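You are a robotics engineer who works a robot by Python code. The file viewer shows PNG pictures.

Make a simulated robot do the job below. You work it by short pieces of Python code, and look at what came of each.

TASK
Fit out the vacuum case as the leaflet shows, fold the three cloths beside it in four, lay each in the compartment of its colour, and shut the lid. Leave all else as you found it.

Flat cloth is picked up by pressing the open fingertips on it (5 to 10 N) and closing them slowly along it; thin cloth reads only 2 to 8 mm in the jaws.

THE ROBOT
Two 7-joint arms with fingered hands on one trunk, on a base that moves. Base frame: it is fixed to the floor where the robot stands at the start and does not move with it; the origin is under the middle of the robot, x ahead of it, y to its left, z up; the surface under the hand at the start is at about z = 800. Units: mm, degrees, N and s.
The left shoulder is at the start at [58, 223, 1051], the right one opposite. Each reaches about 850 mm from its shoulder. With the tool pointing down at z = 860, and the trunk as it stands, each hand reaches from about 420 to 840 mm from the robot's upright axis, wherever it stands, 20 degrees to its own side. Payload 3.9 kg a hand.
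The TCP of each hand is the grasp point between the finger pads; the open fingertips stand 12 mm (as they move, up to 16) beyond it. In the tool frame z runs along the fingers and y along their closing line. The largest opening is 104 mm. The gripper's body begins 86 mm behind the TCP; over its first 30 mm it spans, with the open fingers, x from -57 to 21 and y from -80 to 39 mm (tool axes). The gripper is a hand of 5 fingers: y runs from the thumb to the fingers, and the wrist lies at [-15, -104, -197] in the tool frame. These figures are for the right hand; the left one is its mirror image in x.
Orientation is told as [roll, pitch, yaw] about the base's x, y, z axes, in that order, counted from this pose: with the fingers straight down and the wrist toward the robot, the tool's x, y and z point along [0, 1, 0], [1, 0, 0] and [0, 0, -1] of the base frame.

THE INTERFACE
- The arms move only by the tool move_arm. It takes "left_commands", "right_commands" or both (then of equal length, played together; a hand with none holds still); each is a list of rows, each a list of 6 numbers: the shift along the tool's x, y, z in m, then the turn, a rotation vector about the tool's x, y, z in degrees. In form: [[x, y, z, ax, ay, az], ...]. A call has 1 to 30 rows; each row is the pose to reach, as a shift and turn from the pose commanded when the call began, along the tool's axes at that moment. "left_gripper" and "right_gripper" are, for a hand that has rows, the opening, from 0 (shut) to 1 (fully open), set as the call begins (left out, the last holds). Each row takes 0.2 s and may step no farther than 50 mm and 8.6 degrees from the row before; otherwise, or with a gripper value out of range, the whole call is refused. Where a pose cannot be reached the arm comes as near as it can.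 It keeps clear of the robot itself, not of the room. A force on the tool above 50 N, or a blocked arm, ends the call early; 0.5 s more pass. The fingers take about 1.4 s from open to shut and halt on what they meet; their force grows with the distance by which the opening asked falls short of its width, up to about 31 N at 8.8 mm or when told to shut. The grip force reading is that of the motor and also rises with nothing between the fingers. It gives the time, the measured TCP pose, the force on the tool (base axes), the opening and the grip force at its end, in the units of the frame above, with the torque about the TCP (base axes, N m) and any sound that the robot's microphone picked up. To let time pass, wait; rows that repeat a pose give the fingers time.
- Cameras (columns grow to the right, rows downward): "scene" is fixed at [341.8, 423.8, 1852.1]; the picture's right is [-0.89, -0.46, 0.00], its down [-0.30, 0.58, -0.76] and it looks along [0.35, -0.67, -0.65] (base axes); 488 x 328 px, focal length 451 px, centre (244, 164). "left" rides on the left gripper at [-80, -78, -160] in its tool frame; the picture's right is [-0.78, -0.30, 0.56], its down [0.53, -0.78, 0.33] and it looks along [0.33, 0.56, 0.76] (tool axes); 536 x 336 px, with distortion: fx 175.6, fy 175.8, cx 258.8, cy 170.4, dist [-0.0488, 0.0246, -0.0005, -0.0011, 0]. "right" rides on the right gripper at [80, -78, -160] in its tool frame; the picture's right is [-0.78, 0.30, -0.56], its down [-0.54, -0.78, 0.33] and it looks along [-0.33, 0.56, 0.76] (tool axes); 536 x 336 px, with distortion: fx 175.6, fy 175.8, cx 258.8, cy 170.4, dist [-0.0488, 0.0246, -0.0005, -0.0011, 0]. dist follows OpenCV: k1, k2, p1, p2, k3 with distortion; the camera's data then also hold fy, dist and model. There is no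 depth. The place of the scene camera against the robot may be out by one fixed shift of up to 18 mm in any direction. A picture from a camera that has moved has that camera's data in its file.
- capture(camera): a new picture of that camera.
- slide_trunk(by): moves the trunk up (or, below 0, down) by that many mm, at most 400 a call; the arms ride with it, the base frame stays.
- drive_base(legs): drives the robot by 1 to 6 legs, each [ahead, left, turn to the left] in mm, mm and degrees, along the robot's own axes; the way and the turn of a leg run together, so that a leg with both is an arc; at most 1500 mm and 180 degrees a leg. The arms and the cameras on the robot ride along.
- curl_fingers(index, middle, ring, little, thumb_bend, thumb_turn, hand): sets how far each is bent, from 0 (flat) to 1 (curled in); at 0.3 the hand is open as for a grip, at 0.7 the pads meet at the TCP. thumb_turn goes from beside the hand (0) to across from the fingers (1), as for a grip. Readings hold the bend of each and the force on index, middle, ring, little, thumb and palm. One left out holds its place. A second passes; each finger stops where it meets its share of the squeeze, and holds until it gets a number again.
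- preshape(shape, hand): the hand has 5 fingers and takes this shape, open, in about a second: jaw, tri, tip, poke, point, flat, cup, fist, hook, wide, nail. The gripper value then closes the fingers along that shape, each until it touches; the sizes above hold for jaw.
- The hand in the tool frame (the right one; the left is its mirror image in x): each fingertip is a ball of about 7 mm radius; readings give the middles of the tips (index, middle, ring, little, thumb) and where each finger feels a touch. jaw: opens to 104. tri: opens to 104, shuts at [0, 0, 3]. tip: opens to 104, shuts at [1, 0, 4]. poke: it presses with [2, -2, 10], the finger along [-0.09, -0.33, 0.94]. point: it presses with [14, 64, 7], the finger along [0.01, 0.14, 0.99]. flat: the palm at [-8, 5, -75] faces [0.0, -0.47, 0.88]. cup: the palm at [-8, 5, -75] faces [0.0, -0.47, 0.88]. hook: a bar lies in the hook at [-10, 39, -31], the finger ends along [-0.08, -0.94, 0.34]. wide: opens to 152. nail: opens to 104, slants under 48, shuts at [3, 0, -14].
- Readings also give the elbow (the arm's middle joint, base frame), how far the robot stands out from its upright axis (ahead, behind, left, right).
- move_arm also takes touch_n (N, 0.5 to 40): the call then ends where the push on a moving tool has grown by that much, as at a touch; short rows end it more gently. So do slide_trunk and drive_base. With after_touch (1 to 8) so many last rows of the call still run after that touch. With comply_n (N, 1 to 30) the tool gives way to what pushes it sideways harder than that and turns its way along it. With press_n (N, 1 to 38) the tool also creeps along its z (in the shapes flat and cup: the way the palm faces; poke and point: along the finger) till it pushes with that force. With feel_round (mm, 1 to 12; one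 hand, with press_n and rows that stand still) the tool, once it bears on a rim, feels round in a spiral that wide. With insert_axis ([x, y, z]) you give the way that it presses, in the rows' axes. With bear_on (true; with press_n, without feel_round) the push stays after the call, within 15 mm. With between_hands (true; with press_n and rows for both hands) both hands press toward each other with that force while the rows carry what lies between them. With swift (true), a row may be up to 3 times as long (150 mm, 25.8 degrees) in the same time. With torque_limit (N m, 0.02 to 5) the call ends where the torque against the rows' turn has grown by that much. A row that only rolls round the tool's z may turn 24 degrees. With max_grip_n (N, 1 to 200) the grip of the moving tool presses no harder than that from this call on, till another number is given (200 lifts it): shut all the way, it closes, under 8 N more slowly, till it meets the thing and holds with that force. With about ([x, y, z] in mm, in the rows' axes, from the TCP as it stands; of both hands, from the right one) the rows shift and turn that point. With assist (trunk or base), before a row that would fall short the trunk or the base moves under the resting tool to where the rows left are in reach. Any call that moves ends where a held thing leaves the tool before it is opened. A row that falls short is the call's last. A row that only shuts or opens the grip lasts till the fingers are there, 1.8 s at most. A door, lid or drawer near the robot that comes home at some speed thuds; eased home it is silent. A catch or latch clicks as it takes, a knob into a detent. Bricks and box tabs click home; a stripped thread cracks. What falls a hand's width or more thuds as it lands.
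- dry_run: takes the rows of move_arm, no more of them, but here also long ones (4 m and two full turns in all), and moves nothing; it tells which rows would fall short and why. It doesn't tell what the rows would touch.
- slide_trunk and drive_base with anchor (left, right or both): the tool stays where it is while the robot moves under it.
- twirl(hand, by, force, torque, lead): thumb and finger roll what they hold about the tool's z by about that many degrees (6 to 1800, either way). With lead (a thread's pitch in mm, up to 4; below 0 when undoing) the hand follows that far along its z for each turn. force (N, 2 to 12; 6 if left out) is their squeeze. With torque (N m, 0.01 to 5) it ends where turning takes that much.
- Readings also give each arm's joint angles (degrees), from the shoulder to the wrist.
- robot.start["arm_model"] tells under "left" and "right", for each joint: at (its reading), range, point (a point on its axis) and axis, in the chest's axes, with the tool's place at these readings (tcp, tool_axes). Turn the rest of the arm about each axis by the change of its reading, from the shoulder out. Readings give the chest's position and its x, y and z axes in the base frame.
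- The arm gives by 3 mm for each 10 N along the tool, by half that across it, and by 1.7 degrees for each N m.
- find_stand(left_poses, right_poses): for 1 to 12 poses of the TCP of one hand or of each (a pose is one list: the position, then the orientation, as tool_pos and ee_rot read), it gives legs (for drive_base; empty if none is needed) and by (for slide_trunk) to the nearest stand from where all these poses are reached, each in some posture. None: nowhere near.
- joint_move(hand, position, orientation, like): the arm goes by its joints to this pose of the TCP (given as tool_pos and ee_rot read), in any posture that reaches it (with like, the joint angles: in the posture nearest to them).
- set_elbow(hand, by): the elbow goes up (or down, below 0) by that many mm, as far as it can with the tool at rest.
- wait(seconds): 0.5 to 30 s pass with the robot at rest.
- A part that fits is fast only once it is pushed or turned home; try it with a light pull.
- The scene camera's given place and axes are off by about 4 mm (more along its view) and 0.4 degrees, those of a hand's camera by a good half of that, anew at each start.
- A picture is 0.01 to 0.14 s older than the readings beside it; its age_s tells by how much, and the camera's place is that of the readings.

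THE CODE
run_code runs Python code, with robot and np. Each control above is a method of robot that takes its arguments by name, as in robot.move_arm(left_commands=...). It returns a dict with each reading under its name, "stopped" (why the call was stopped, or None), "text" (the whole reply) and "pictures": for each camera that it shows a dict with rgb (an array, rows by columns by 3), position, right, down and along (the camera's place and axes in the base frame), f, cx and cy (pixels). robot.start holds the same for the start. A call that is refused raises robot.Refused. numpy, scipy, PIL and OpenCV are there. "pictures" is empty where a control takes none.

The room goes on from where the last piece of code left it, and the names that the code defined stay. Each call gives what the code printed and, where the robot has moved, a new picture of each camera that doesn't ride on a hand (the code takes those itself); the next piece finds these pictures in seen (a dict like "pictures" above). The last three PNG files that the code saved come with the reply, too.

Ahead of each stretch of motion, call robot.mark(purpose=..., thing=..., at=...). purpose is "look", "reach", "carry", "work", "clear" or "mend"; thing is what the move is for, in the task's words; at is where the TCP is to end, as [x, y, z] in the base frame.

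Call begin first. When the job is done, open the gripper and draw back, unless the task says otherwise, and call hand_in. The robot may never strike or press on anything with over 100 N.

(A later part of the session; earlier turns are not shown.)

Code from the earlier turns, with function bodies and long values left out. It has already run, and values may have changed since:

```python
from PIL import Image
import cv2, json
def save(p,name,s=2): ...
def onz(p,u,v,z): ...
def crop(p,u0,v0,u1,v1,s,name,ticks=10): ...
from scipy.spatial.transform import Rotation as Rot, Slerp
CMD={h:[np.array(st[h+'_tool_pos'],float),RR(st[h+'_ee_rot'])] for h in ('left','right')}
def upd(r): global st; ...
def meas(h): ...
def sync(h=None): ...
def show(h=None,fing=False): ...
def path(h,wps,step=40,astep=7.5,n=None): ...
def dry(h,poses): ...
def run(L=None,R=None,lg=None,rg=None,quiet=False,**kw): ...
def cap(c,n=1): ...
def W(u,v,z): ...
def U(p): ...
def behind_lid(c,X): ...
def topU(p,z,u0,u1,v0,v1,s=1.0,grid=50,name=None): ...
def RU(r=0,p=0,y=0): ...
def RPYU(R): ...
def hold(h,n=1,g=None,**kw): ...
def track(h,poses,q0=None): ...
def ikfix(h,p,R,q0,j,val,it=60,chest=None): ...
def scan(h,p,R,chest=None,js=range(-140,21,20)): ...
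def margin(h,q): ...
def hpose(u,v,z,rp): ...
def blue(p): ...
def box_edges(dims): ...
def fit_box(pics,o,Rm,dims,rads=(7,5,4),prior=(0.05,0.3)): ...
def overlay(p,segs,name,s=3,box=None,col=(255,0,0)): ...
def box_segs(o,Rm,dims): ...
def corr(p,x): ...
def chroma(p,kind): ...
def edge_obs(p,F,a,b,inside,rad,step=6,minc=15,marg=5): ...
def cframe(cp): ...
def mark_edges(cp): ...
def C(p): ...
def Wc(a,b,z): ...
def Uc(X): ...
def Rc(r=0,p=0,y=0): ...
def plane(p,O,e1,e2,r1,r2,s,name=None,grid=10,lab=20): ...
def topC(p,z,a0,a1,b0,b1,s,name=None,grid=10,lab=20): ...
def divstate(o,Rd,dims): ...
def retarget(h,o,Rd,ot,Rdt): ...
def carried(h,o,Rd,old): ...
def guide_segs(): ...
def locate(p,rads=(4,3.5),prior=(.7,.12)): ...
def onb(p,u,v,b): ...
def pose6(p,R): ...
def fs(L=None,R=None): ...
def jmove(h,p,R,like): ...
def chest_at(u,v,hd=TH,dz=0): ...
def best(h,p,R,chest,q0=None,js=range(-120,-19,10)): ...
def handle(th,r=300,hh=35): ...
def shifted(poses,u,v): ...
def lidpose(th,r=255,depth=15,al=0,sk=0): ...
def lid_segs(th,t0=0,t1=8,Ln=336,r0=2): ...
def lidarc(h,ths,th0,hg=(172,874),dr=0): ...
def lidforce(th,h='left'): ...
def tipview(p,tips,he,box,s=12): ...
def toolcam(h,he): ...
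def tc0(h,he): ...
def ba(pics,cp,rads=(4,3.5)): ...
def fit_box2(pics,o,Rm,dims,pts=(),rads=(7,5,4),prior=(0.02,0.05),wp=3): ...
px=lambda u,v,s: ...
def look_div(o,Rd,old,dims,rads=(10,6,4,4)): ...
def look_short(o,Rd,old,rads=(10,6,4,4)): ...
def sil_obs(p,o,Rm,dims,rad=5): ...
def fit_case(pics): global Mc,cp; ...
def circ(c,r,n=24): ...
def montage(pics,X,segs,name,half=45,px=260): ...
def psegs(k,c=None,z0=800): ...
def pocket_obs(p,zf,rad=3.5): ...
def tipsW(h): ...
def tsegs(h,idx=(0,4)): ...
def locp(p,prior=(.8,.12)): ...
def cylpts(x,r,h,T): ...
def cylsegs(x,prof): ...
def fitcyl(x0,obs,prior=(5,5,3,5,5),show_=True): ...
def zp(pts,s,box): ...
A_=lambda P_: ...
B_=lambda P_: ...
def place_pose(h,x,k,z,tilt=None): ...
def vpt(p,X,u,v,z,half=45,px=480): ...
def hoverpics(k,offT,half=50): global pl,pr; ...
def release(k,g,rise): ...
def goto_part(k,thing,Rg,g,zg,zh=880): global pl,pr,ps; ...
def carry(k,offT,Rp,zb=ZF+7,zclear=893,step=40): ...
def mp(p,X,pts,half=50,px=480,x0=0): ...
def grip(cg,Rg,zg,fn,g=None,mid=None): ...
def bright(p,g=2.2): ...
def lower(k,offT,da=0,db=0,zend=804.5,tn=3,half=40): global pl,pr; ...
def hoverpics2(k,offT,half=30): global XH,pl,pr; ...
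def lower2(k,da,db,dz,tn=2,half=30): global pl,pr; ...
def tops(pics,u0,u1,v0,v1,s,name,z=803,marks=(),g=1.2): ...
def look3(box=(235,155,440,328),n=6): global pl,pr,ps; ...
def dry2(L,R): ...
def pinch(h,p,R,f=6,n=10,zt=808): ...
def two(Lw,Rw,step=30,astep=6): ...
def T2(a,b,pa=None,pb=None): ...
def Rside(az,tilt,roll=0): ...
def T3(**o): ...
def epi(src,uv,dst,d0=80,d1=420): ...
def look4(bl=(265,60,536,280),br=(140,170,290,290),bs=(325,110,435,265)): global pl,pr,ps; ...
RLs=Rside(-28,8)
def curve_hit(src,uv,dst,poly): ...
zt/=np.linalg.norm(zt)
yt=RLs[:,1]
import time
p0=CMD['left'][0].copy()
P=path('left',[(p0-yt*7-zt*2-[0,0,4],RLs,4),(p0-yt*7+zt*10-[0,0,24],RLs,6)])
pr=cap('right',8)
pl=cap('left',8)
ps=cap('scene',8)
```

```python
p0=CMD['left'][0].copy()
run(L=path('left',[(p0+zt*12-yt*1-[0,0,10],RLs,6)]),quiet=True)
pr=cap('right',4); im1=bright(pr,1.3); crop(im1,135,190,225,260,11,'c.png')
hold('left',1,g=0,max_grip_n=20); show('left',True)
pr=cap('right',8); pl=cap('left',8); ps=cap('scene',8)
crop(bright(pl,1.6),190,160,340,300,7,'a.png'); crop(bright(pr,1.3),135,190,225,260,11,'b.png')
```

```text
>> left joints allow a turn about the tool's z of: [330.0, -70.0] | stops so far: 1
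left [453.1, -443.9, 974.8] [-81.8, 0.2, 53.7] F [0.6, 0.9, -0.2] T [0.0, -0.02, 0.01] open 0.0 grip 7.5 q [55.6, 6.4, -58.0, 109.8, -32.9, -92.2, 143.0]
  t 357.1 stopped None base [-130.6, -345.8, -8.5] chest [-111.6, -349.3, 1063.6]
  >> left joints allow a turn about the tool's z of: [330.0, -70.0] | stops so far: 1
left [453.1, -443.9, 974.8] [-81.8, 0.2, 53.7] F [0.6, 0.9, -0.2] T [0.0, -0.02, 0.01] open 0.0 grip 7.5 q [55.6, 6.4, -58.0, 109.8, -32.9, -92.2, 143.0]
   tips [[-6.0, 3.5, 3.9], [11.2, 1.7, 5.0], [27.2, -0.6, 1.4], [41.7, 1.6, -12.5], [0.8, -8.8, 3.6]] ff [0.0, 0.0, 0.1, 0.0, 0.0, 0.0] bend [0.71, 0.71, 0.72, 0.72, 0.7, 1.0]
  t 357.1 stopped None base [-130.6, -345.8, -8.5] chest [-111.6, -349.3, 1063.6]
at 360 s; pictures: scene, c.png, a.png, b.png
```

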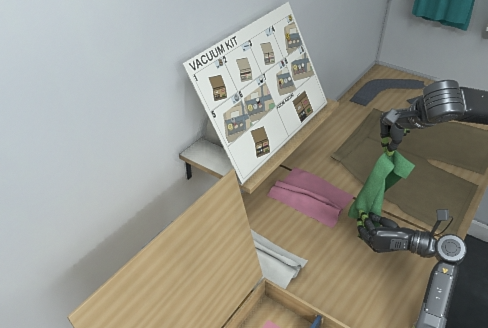

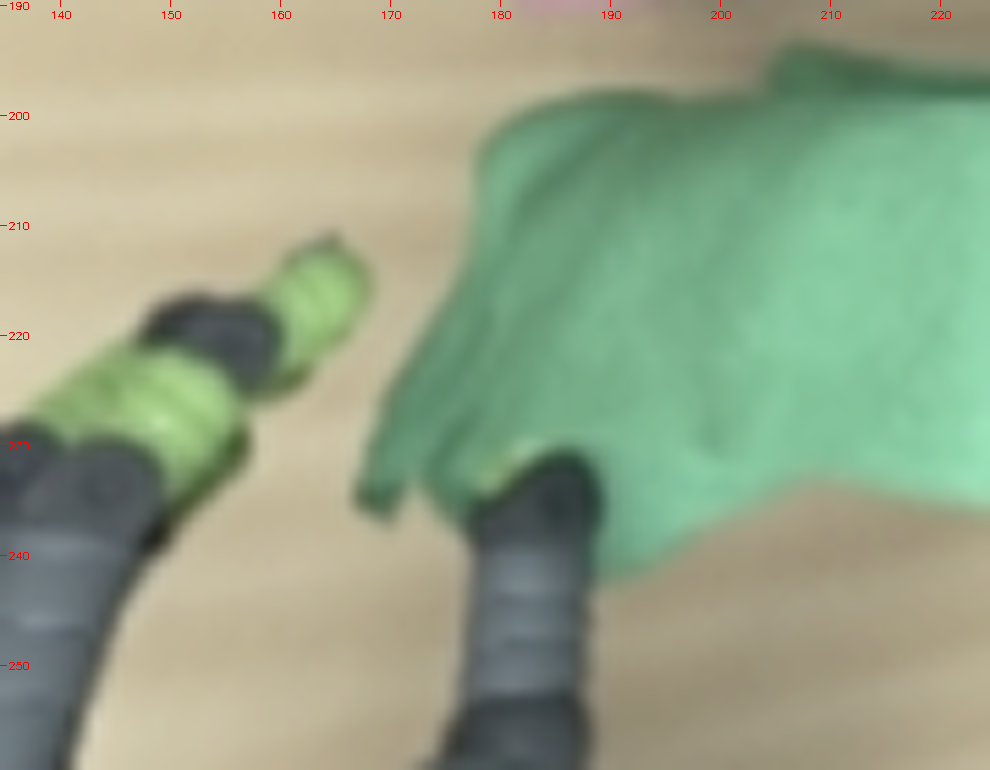

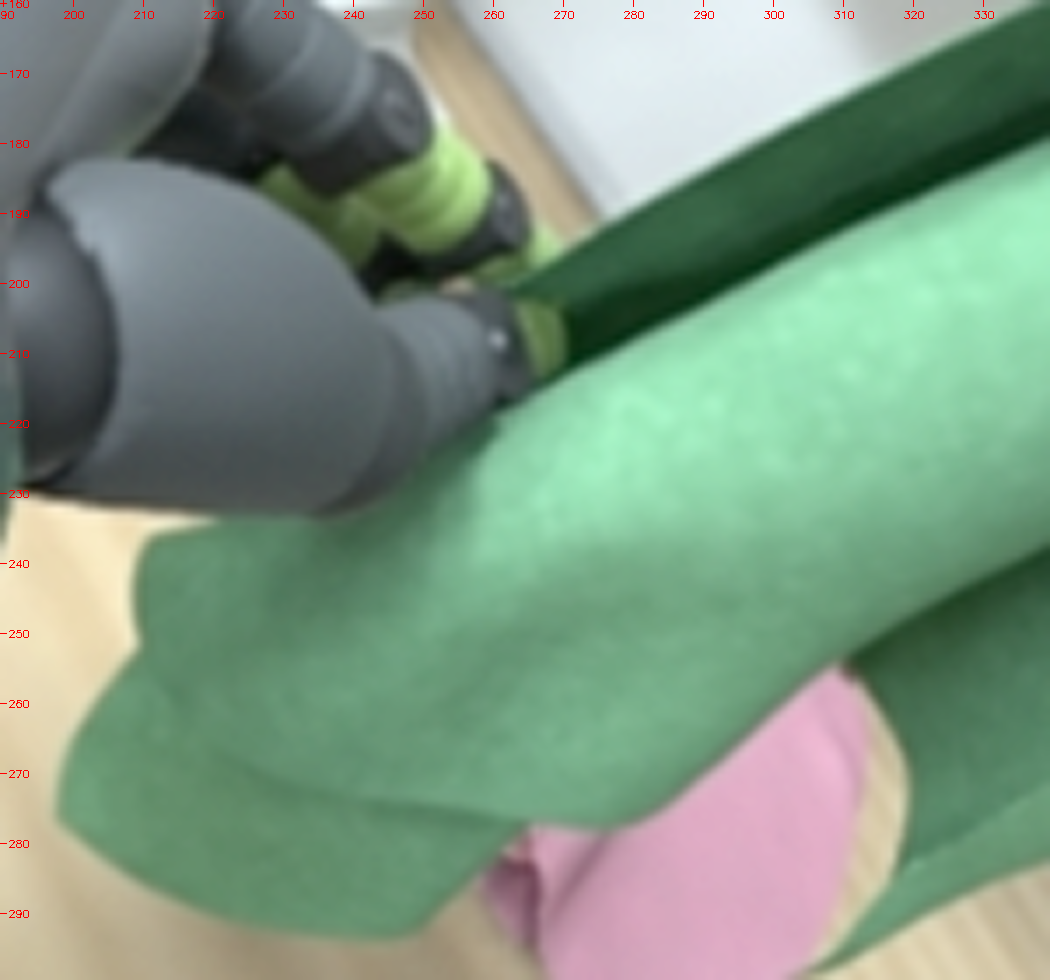

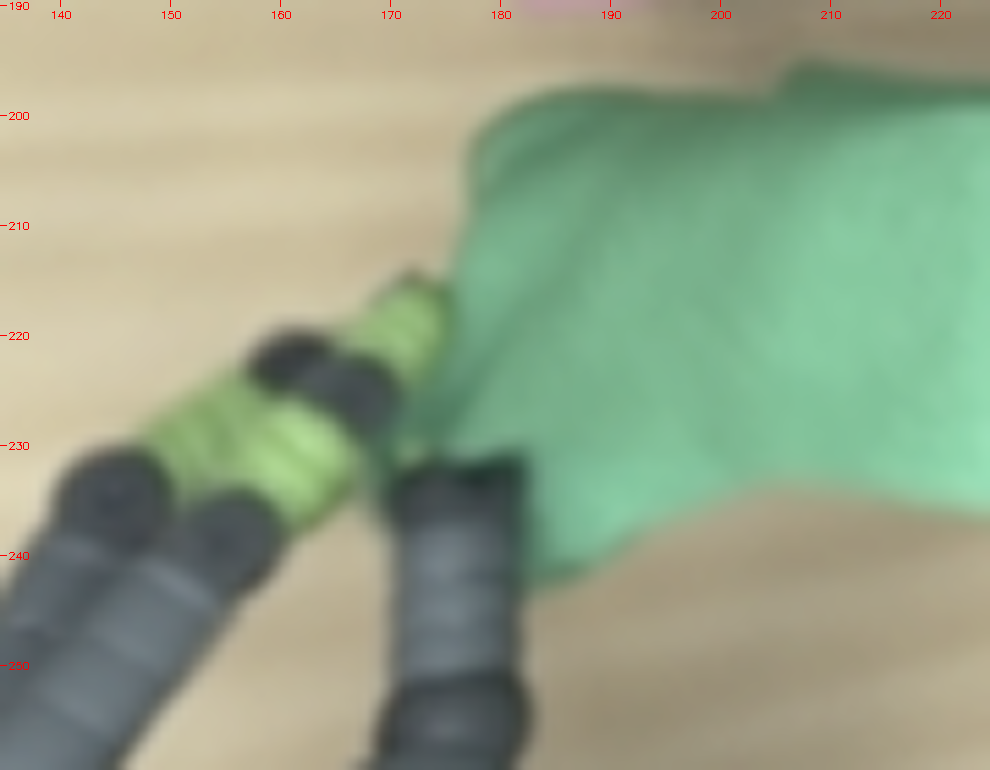

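```python
def slerp(A,B,f): return Rot.from_rotvec(f*Rot.from_matrix(B@A.T).as_rotvec()).as_matrix()@A
RL=RU(0,0,-25); RR_=RU(0,0,22); A_l=CMD['left'][1]; A_r=CMD['right'][1]
d0=U(CMD['left'][0])-U(CMD['right'][0])+[0,0,10]; print(d0,np.linalg.norm(d0))
Lw=[];Rw=[]
for f in np.linspace(0,1,7)[1:]:
    pr_=np.array([505,-430,1165])*(1-f)+np.array([470,-455,1075])*f
    ang=np.radians(18+(90-18)*f); d=np.array([0,np.sin(ang),-np.cos(ang)])*183+[0,0,-10*(1-f)]
    Rw.append((W(*pr_),slerp(A_r,RR_,f))); Lw.append((W(*(pr_+d)),slerp(A_l,RL,f),22))
L,R=two(Lw,Rw,astep=6.5); t=dry2(L,R); print(len(L),t[:300]); assert t.startswith('every')
robot.mark(purpose='work',thing='green cloth',at=Lw[-1][0].round(1).tolist())
run(L=L,R=R); time.sleep(1)
pr=cap('right',6); pl=cap('left',6); ps=cap('scene',6); save(pr,'r.png',2); save(pl,'l.png',2); show('left',True)
```

```text
[   7.35497818   53.57919767 -179.1       ] 187.08724201991248
18 every row is in reach
left fingertips at the last pose, as now bent (base frame): [[425.0, -342.0, 1071.0], [432.0, -324.0, 1071.0], [441.0, -313.0, 1074.0], [451.0, -301.0, 1088.0], [422.0, -333.0, 1072.0]]
right fingertips at the last pose, as now bent (base frame): [[405.0, -516.0, 1069.0], [401.
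left [425.4, -335.2, 1076.4] [0.1, 0.0, -33.1] F [0.5, 0.3, -0.3] T [-0.06, 0.0, 0.01] open 0.0 grip 20.1 q [103.0, 28.6, -54.1, 93.5, 72.0, -97.9, 33.7]
right [401.1, -518.7, 1072.9] [0.2, 0.1, 13.6] F [0.6, -0.4, -0.2] T [-0.02, -0.01, -0.01] open 0.1 grip 14.8 q [122.3, 34.5, -82.8, 93.6, 87.4, -80.0, 39.9]
  t 364.7 stopped None base [-130.6, -345.9, -8.5] chest [-111.0, -349.4, 1062.8]
  >> left joints allow a turn about the tool's z of: [100.0, -130.0] | right joints allow a turn about the tool's z of: [120.0, -100.0] | stops so far: 1
left [425.4, -335.2, 1076.4] [0.1, 0.0, -33.1] F [0.5, 0.3, -0.3] T [-0.06, 0.0, 0.01] open 0.0 grip 20.1 q [103.0, 28.6, -54.1, 93.5, 72.0, -97.9, 33.7]
   tips [[-6.0, 3.5, 3.9], [12.8, -1.2, 3.6], [27.2, -0.6, 1.4], [41.7, 1.6, -12.5], [0.0, -3.9, 2.9]] ff [0.1, 0.0, 0.0, 0.1, 0.0, 0.0] bend [0.69, 0.72, 0.72, 0.72, 0.7, 1.0]
  t 364.7 stopped None base [-130.6, -345.9, -8.5] chest [-111.0, -349.4, 1062.8]
at 366 s; pictures: scene, r.png, l.png
```

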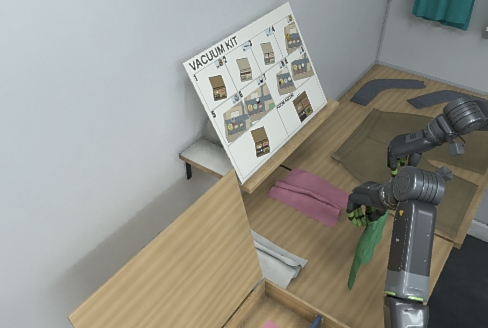

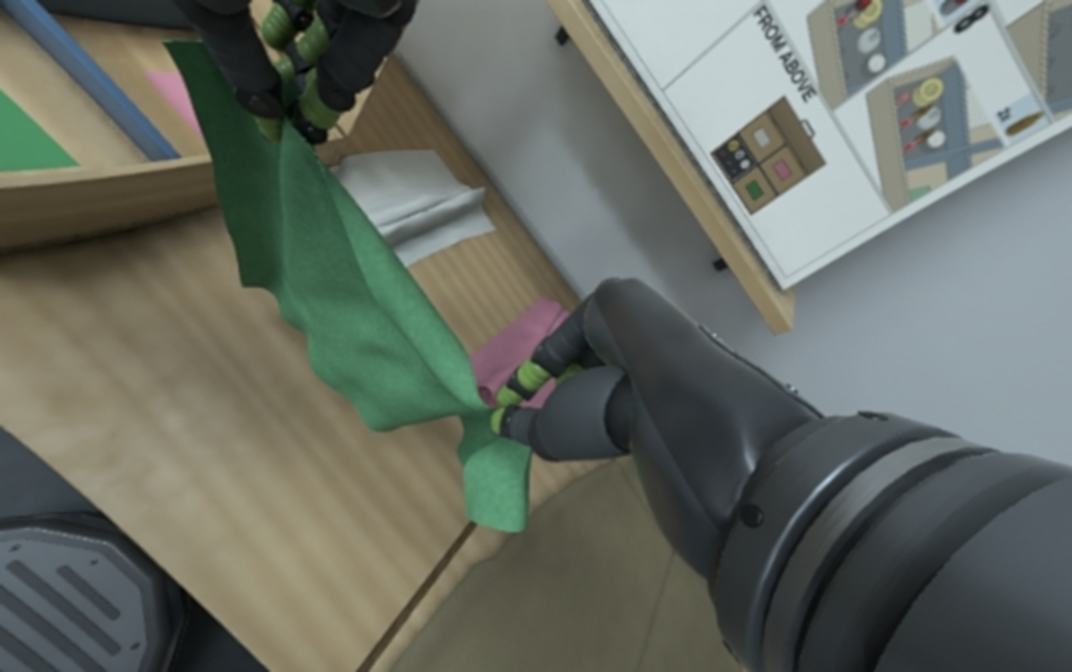

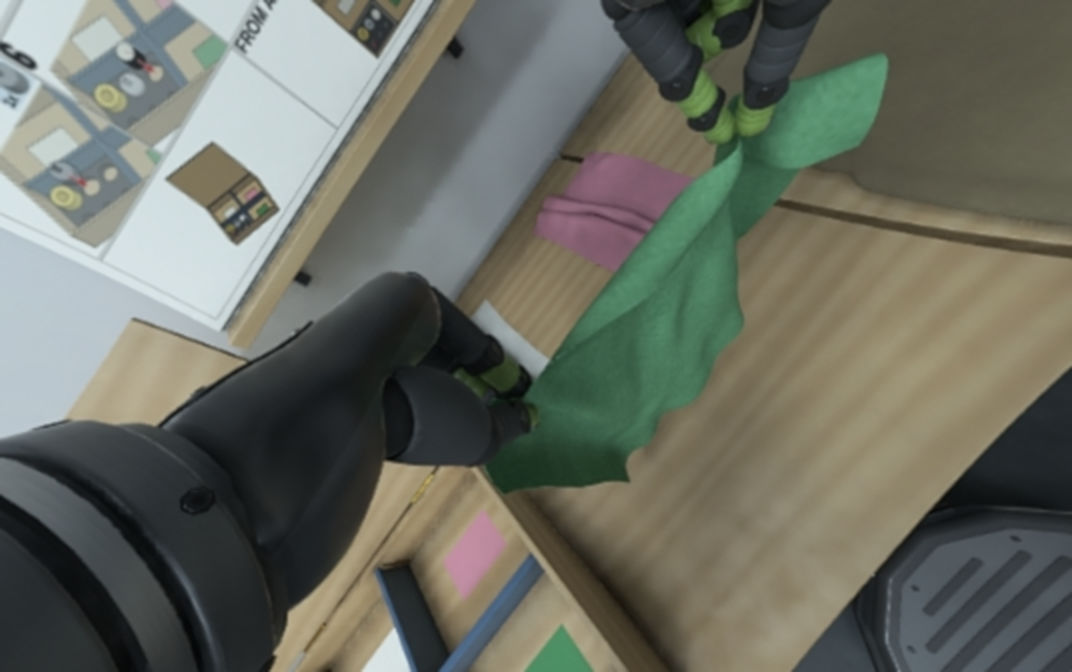

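```python
pr=cap('right',10); pl=cap('left',10); ps=cap('scene',8)
crop(bright(pr,1.5),70,10,280,280,4,'a.png'); crop(bright(pl,1.5),230,15,455,260,4,'b.png'); crop(bright(ps,1.3),330,130,440,300,6,'c.png')
print('FL',T3(r=(121,143),l=(315,240),s=(349.5,289)))
print('bottom',T3(r=(188,215),l=(371,160)))
print('bottom',T3(r=(157,183),l=(344,203)))
print('flap',T3(r=(263,264),l=(443,28)))
print(U(meas('left')[0]),U(meas('right')[0]))
```

```text
FL (array([ 459., -238.,  843.]), array([1.3, 0.7, 1.7]))
bottom (array([ 461., -430.,  863.]), array([0., 0.]))
bottom (array([ 466., -336.,  816.]), array([1.5, 1.5]))
flap (array([ 441., -524., 1040.]), array([2.6, 2.6]))
[ 468.86002721 -271.0986442  1076.4       ] [ 470.98087413 -456.18846566 1072.9       ]
at 366 s; pictures: a.png, b.png, c.png
```

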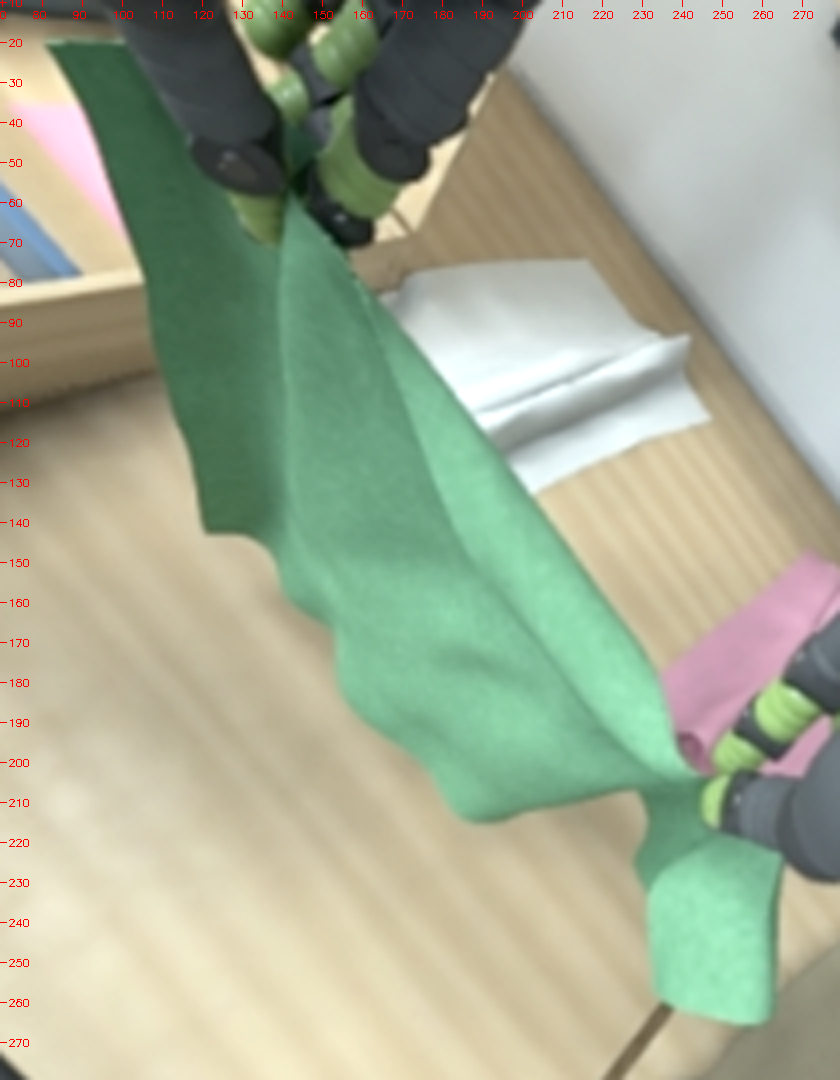

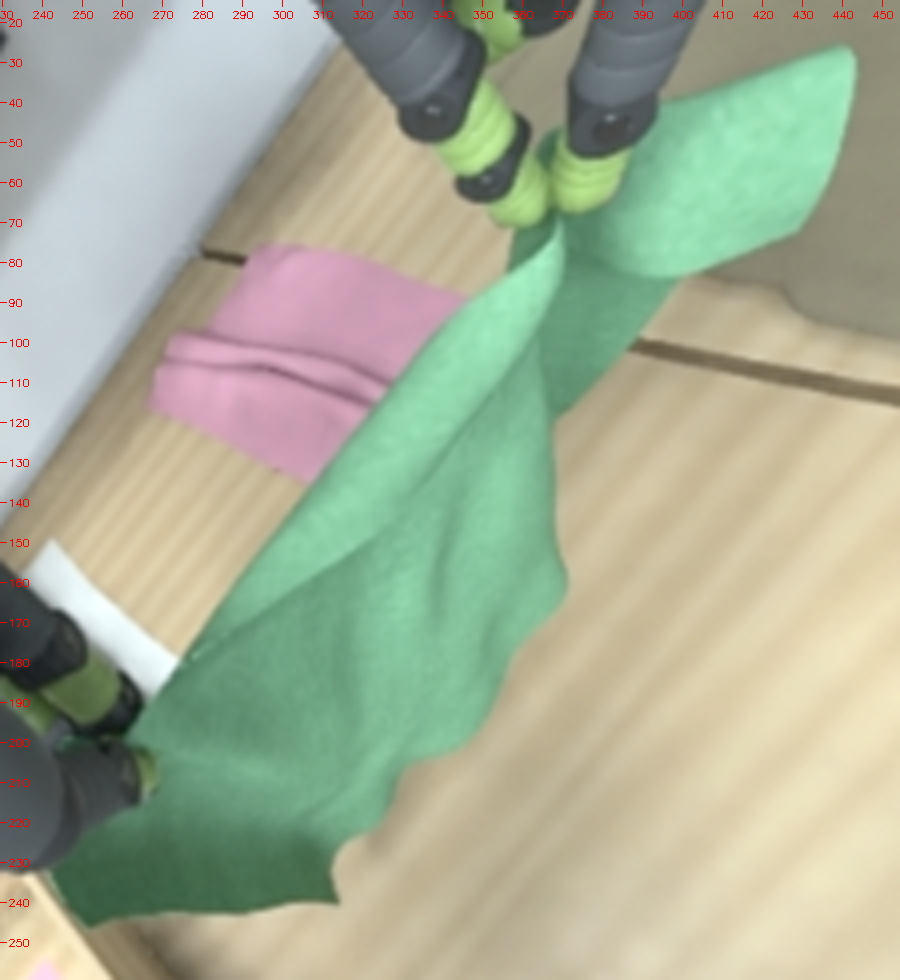

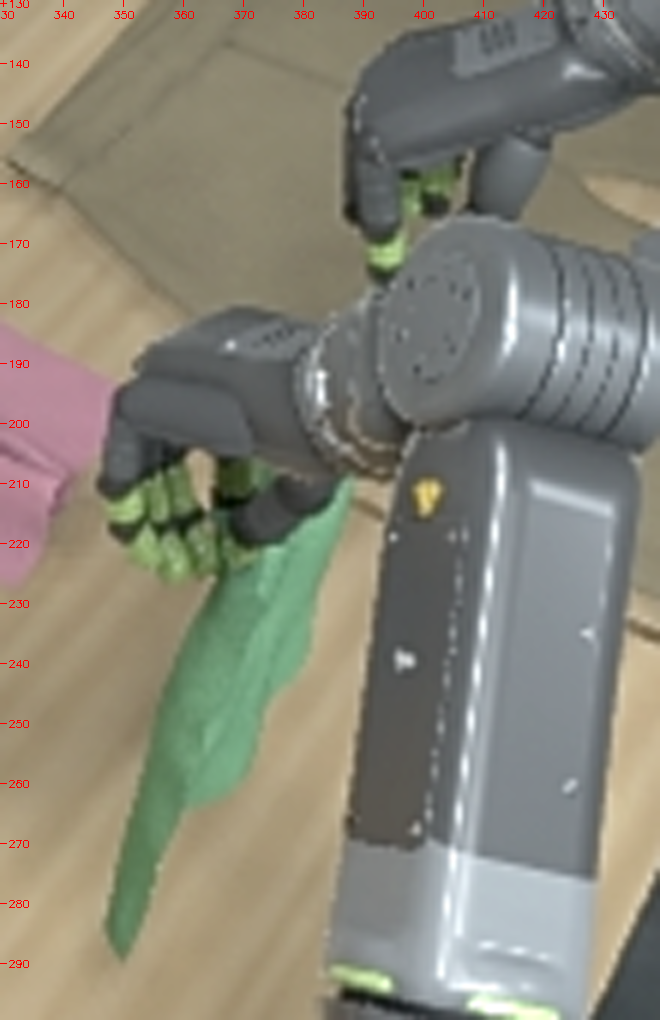

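```python
vl,vr=-240,-431
pts=[(400,1070,30),(338,1042,30),(345,1022,12),(420,955,22),(520,865,22),(572,828,18)]
L,R=two([(W(u,vl,z),RL,s) for u,z,s in pts],[(W(u-22*min(1,max(0,(u-340)/200)),vr,z),RR_) for u,z,s in pts])
t=dry2(L,R); print(len(L),t[:300]); assert t.startswith('every')
robot.mark(purpose='work',thing='green cloth',at=W(572,vl,828).round(1).tolist())
run(L=L,R=R); time.sleep(1)
pr=cap('right',6); pl=cap('left',6); ps=cap('scene',6); save(pr,'r.png',2); save(pl,'l.png',2)
tops([pl,pr],290,660,-600,-150,1.5,'a.png')
```

```text
24 every row is in reach
left fingertips at the last pose, as now bent (base frame): [[531.0, -324.0, 824.0], [538.0, -306.0, 824.0], [547.0, -295.0, 827.0], [557.0, -283.0, 841.0], [529.0, -315.0, 825.0]]
right fingertips at the last pose, as now bent (base frame): [[487.0, -504.0, 822.0], [483.0, -51
left [531.1, -317.7, 827.1] [0.0, -0.2, -33.0] F [-1.0, -0.2, 0.3] T [-0.03, -0.01, 0.04] open 0.0 grip 20.1 q [79.4, 30.9, -63.8, 80.9, 57.9, -67.1, 20.8]
right [483.2, -505.5, 824.3] [0.1, 0.1, 13.6] F [0.6, 0.4, -0.1] T [-0.01, -0.01, -0.01] open 0.1 grip 15.0 q [99.7, 28.2, -97.1, 84.8, 66.4, -54.2, 43.9]
  t 371.4 stopped None base [-130.6, -345.8, -8.5] chest [-111.3, -348.3, 1064.9]
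  >> left joints allow a turn about the tool's z of: [70.0, -120.0] | right joints allow a turn about the tool's z of: [110.0, -80.0] | stops so far: 1
at 372 s; pictures: scene, r.png, l.png, a.png
```

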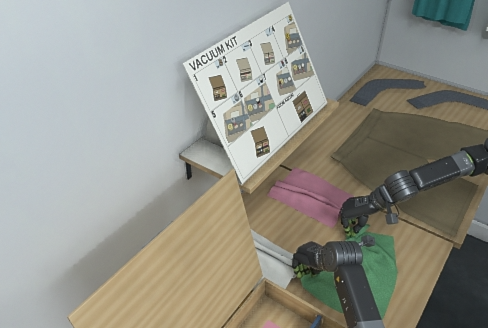

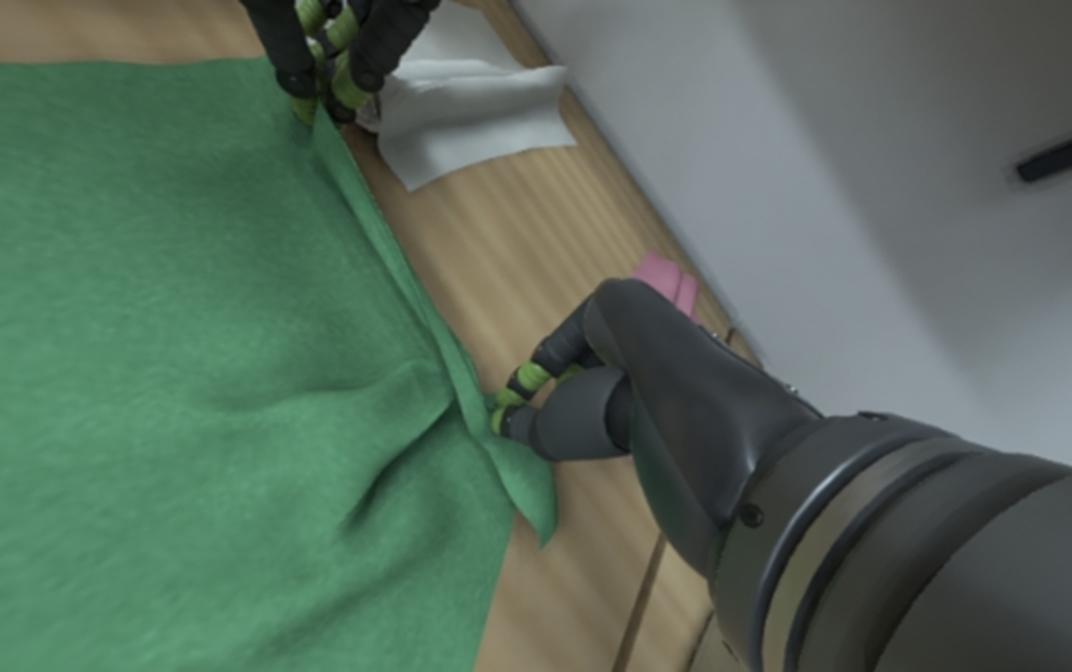

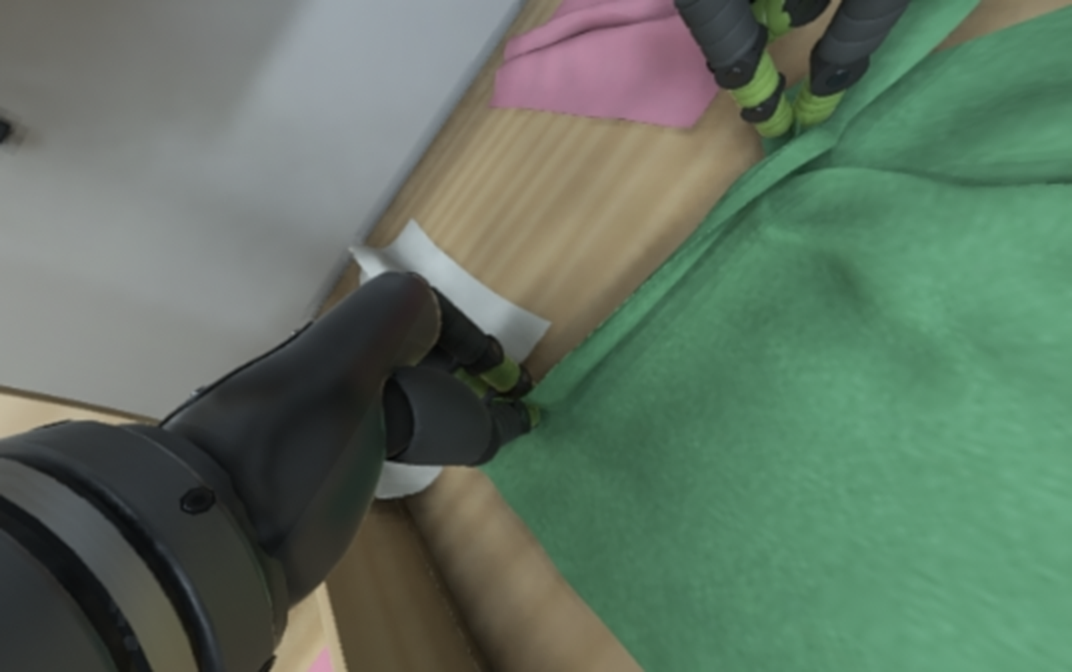

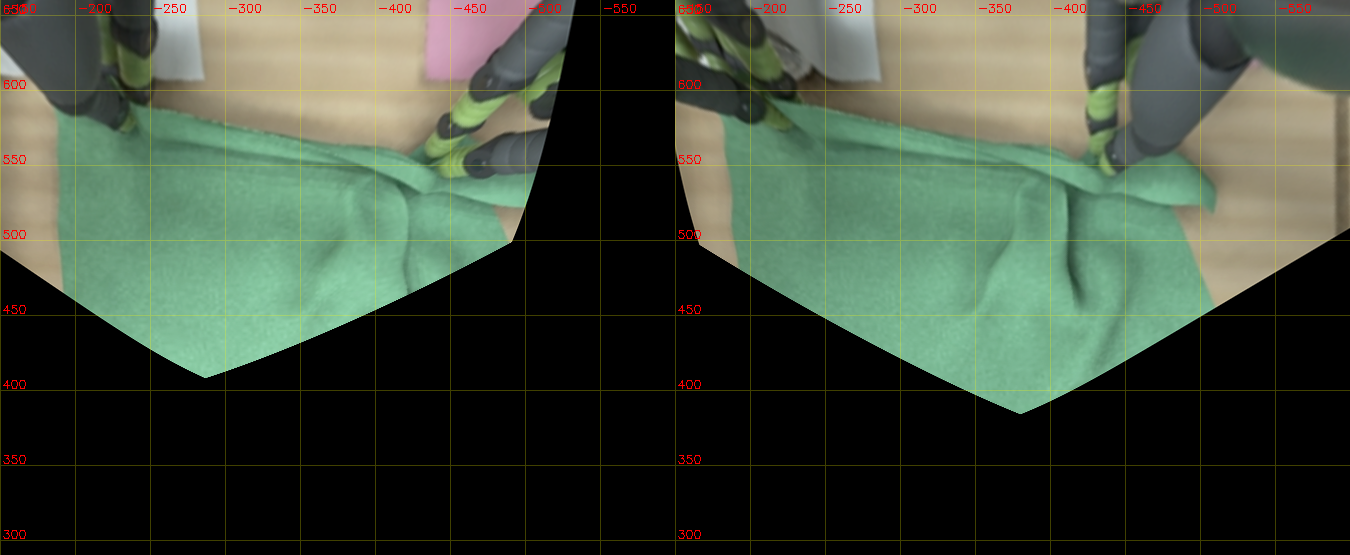

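```python
print(U(onz(C(ps),397.5,267,802)))
robot.mark(purpose='clear',thing='green cloth',at=W(560,-235,880).round(1).tolist())
L,R=two([(W(574,vl,828),None),(W(578,vl,832),None),(W(575,vl,880),None,25)],[(W(552,vr,828),None),(W(555,vr,832),None),(W(550,-440,880),None)])
run(L=L[:1],R=R[:1],lg=0.3,rg=0.3,quiet=True); run(L=L[1:],R=R[1:],quiet=True)
ps=cap('scene',6); tops([ps],290,660,-600,-150,2.0,'a.png'); pl=cap('left',6); pr=cap('right',6); save(pl,'l.png',2); save(pr,'r.png',2)
```

```text
[ 389.92537463 -413.94548507  802.        ]
  >> left joints allow a turn about the tool's z of: [70.0, -120.0] | right joints allow a turn about the tool's z of: [110.0, -80.0] | stops so far: 1
  >> left joints allow a turn about the tool's z of: [70.0, -120.0] | right joints allow a turn about the tool's z of: [120.0, -90.0] | stops so far: 1
at 374 s; pictures: scene, a.png, l.png, r.png
```

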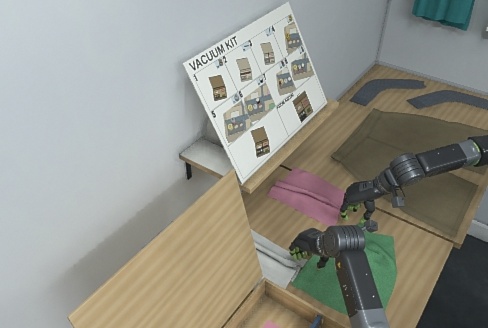

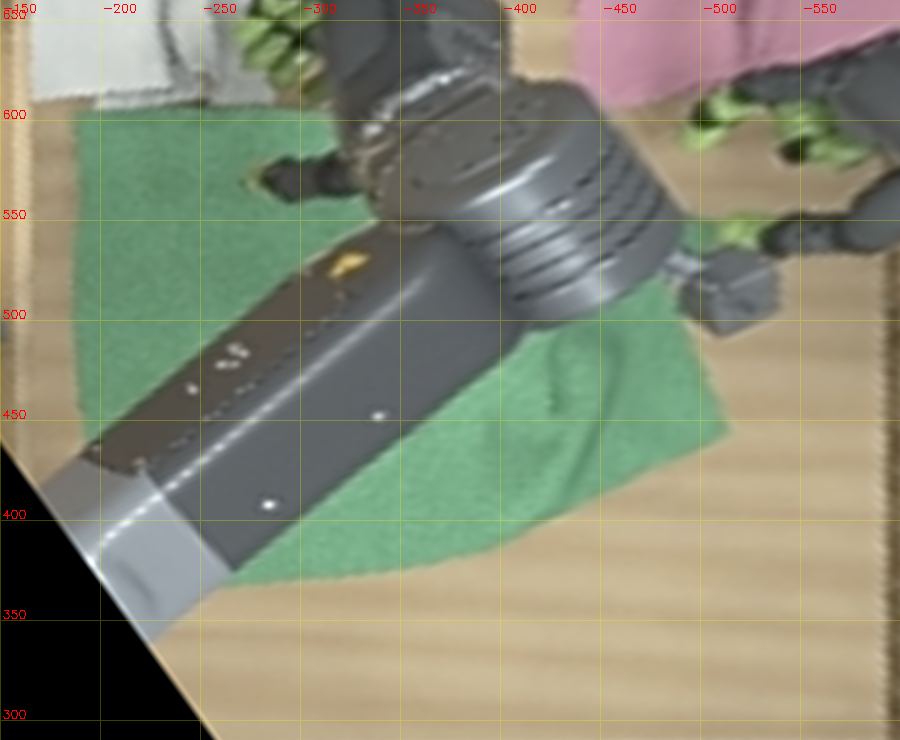

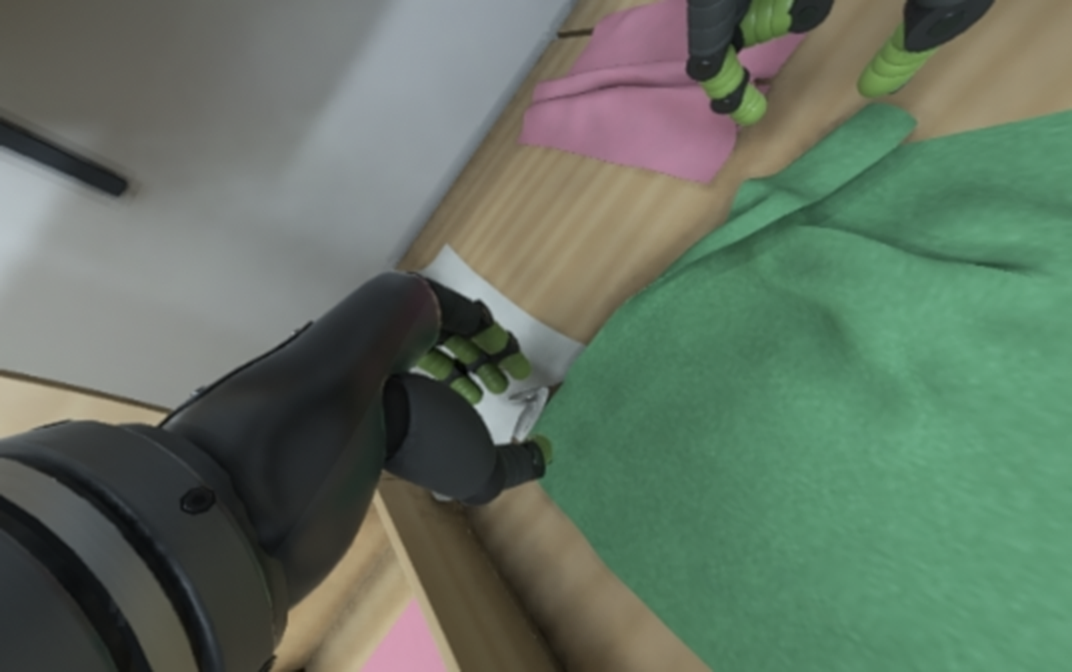

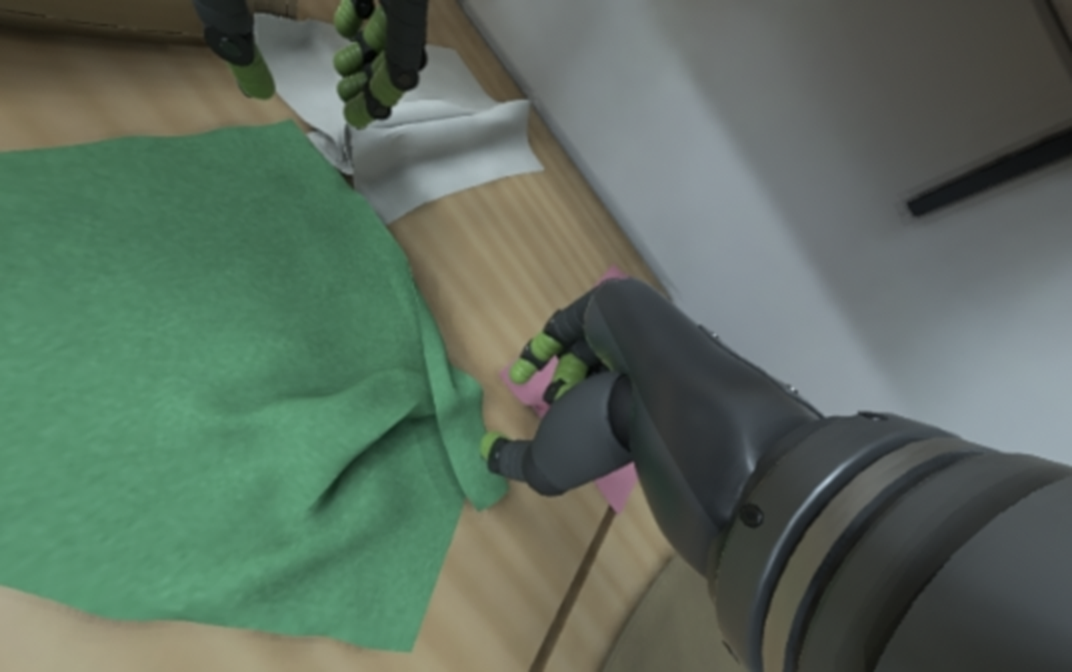

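```python
def cpose(c,ang,d=37,z=812):
    a=np.radians(ang); return W(c[0]+d*np.cos(a),c[1]+d*np.sin(a),z),RU(0,0,ang)
pL,RL=cpose((365,-195),-45); pR,RR_=cpose((443,-515),62)
robot.mark(purpose='reach',thing='green cloth',at=pL.round(1).tolist())
upd(robot.preshape(shape='jaw',hand='right'))
L,R=two([(pL+W(30,0,62),slerp(CMD['left'][1],RL,.8),40),(pL+[0,0,35],RL,25)],[(pR+W(10,5,62),slerp(CMD['right'][1],RR_,.8)),(pR+[0,0,35],RR_)],astep=7)
t=dry2(L,R); print(len(L),t[:300]); assert t.startswith('every')
run(L=L,R=R,lg=0.34,rg=0.34)
def tipmarks(h): return [U(t) for i,t in enumerate(tipsW(h)) if i!=3]
def cornerpics(zc=802,s=3.5,hw=70):
    global pl,pr,ps
    pl=cap('left',6); pr=cap('right',6); ims=[]
    for h,p in(('left',pl),('right',pr)):
        c=U(meas(h)[0]); u0=round(c[0]/10)*10-hw; v1=round(c[1]/10)*10+hw
        im=topU(C(bright(p,1.3)),zc,u0,u0+2*hw,v1-2*hw,v1,s,grid=20,name=None)
        for m in tipmarks(h): cv2.circle(im,(int((v1-m[1])*s),int((u0+2*hw-m[0])*s)),int(7*s),(255,0,0),1)
        ims.append(im)
    Image.fromarray(np.hstack(ims)).save('a.png')
cornerpics()
```

```text
7 every row is in reach
left fingertips at the last pose, as now bent (base frame): [[365.0, -296.0, 843.0], [378.0, -285.0, 843.0], [392.0, -275.0, 847.0], [405.0, -268.0, 859.0], [341.0, -254.0, 844.0]]
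right fingertips at the last pose, as now bent (base frame): [[416.0, -494.0, 842.0], [429.0, -50
left [354.7, -272.8, 847.2] [0.2, -0.2, -52.9] F [-0.1, 0.1, -0.4] T [-0.02, -0.04, -0.02] open 35.6 grip 0.0 q [72.9, 53.7, -60.7, 120.8, 69.1, -68.6, 18.2]
right [386.5, -543.7, 844.9] [0.1, 0.3, 53.6] F [-0.3, -0.8, 0.3] T [0.02, 0.0, -0.02] open 34.7 grip 0.1 q [96.4, 45.7, -88.6, 97.1, 96.0, -53.6, -13.3]
  t 377.2 stopped None base [-130.6, -345.8, -8.5] chest [-111.8, -348.8, 1062.6]
  >> left joints allow a turn about the tool's z of: [190.0, -140.0] | right joints allow a turn about the tool's z of: [180.0, -150.0] | stops so far: 1
at 377 s; pictures: scene, a.png
```

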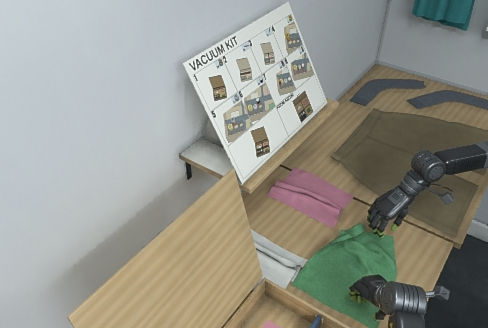

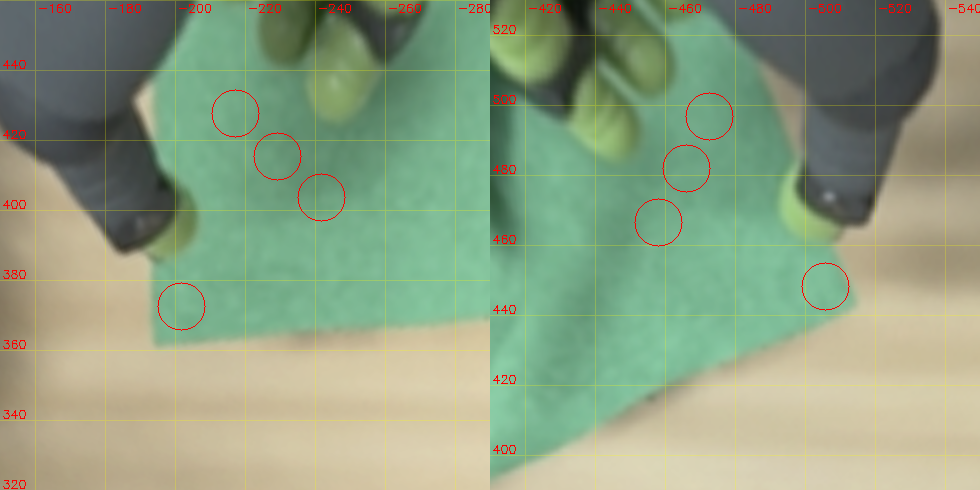

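```python
def pinch2(pL,RL,pR,RR_,f=6,fn=22):
    L,R=two([(np.r_[pL[:2],824],RL,22),(np.r_[pL[:2],815],RL,9)],[(np.r_[pR[:2],824],RR_),(np.r_[pR[:2],815],RR_)])
    run(L=L,R=R,quiet=True)
    run(L=[tuple(CMD['left'])]*3,R=[tuple(CMD['right'])]*3,press_n=f); 
    run(L=[tuple(CMD['left'])]*10,R=[tuple(CMD['right'])]*10,lg=0,rg=0,press_n=f,max_grip_n=fn,quiet=True); show(None,True)
pL,RL=cpose((361,-194),-45,d=39); pR,RR_=cpose((443,-515),62,d=40)
robot.mark(purpose='work',thing='green cloth',at=pL.round(1).tolist())
pinch2(pL,RL,pR,RR_)
def closepics():
    global pl,pr
    pl=cap('left',6); pr=cap('right',6)
    a=cv2.resize(bright(pl,1.4)['rgb'][140:280,200:340],None,fx=4,fy=4,interpolation=cv2.INTER_CUBIC); b=cv2.resize(bright(pr,1.4)['rgb'][140:280,180:320],None,fx=4,fy=4,interpolation=cv2.INTER_CUBIC)
    Image.fromarray(np.hstack([a,b])).save('a.png')
closepics()
```

```text
>> left joints allow a turn about the tool's z of: [190.0, -140.0] | right joints allow a turn about the tool's z of: [180.0, -150.0] | stops so far: 1
left [353.6, -274.5, 812.7] [0.3, -0.1, -52.9] F [-1.7, 0.9, 8.0] T [0.17, 0.1, 0.0] open 36.9 grip 0.2 q [68.2, 53.6, -62.7, 120.0, 64.5, -64.6, 17.7]
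right [389.4, -541.7, 812.5] [0.0, -0.1, 53.5] F [0.6, -0.5, 7.2] T [0.01, 0.0, -0.02] open 35.3 grip 0.1 q [93.0, 44.6, -90.5, 95.6, 93.9, -49.5, -14.3]
  t 379.4 stopped None base [-130.7, -345.8, -8.5] chest [-112.8, -347.9, 1065.0]
  >> left joints allow a turn about the tool's z of: [190.0, -140.0] | right joints allow a turn about the tool's z of: [180.0, -150.0] | stops so far: 1
  >> left joints allow a turn about the tool's z of: [190.0, -140.0] | right joints allow a turn about the tool's z of: [180.0, -150.0] | stops so far: 1
left [353.0, -274.8, 812.4] [0.3, -0.1, -52.9] F [0.7, -0.3, 4.1] T [-0.06, 0.0, 0.0] open 0.0 grip 22.4 q [68.3, 53.7, -62.6, 120.0, 64.6, -64.7, 17.7]
   tips [[-8.6, 3.4, 3.7], [10.8, -1.6, 2.6], [28.5, -0.1, -0.4], [42.3, 2.3, -12.1], [0.0, -0.3, 1.4]] ff [0.0, 0.0, 0.0, 0.0, 0.0, 0.1] bend [0.69, 0.72, 0.72, 0.72, 0.7, 1.0]
right [388.6, -540.7, 812.2] [0.0, 0.0, 53.6] F [-0.1, 0.6, 5.5] T [-0.08, -0.03, 0.0] open 0.0 grip 21.4 q [93.1, 44.7, -90.4, 96.0, 93.7, -49.6, -13.9]
   tips [[7.0, 5.0, 4.3], [-11.3, 2.3, 5.2], [-27.4, -0.1, 0.2], [-42.7, 0.7, -12.6], [0.0, -8.5, 4.6]] ff [0.0, 0.0, 0.0, 0.1, 0.0, 0.1] bend [0.68, 0.71, 0.72, 0.72, 0.7, 1.0]
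  t 382.1 stopped None base [-130.7, -345.8, -8.5] chest [-112.8, -348.1, 1064.8]
at 384 s; pictures: scene, a.png
```

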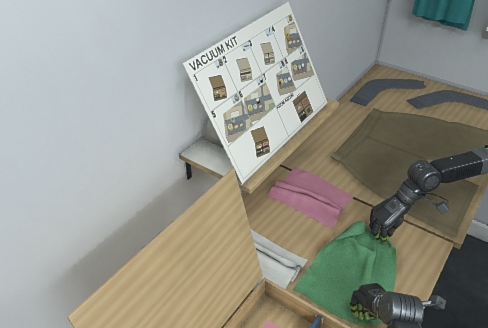

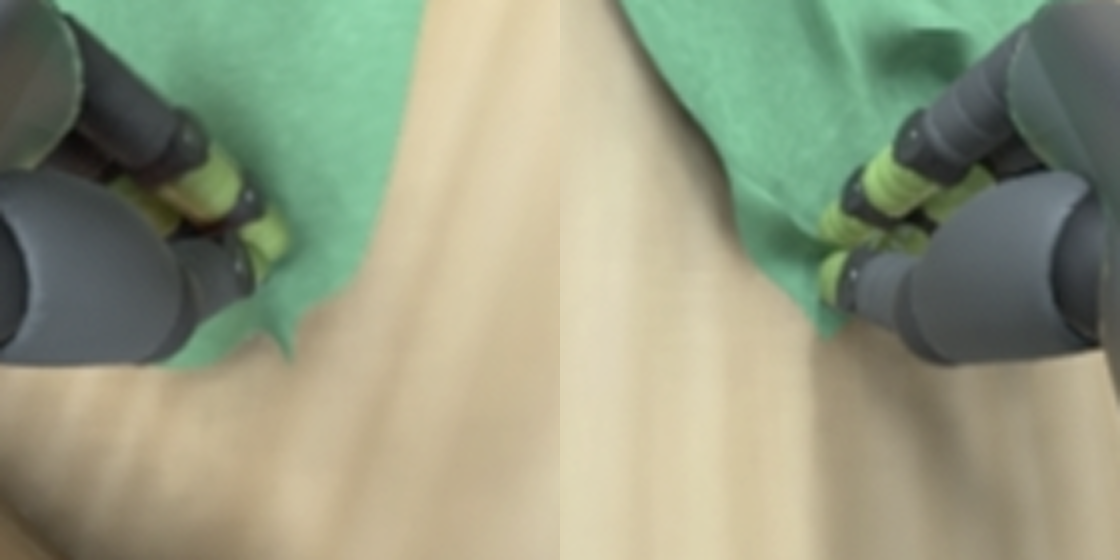

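```python
pl0,pr0=CMD['left'][0].copy(),CMD['right'][0].copy()
L,R=two([(pl0+[0,0,10],None,6),(pl0+W(4,-2,35),None,12)],[(pr0+[0,0,10],None),(pr0+W(-4,2,35),None)])
run(L=L,R=R,quiet=True); show(None,True)
closepics(); save(pl,'l.png',2); save(pr,'r.png',2)
```

```text
>> left joints allow a turn about the tool's z of: [190.0, -140.0] | right joints allow a turn about the tool's z of: [180.0, -150.0] | stops so far: 1
left [356.4, -275.7, 845.0] [0.1, 0.2, -52.8] F [-0.6, 0.1, 0.2] T [-0.01, 0.0, -0.01] open 0.0 grip 22.1 q [72.1, 52.8, -60.6, 120.1, 68.3, -68.9, 18.2]
   tips [[-7.2, 5.7, 5.2], [11.5, 0.7, 2.9], [28.3, 3.7, 0.0], [42.3, 5.5, -12.2], [0.0, -0.3, 1.4]] ff [0.0, 0.0, 0.1, 0.0, 0.0, 0.0] bend [0.67, 0.72, 0.71, 0.71, 0.7, 1.0]
right [384.9, -538.7, 844.7] [0.2, 0.2, 53.5] F [0.0, 0.5, 0.3] T [-0.04, 0.01, -0.02] open 0.0 grip 21.8 q [95.9, 45.2, -88.6, 97.7, 94.9, -53.2, -12.0]
   tips [[7.0, 5.0, 4.3], [-11.3, 2.3, 5.2], [-27.4, -0.1, 0.2], [-42.7, 0.7, -12.6], [0.0, -8.5, 4.6]] ff [0.0, 0.1, 0.0, 0.0, 0.1, 0.0] bend [0.68, 0.71, 0.72, 0.72, 0.7, 1.0]
  t 387.2 stopped None base [-130.6, -345.8, -8.5] chest [-112.4, -348.4, 1065.2]
at 389 s; pictures: scene, a.png, l.png, r.png
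```

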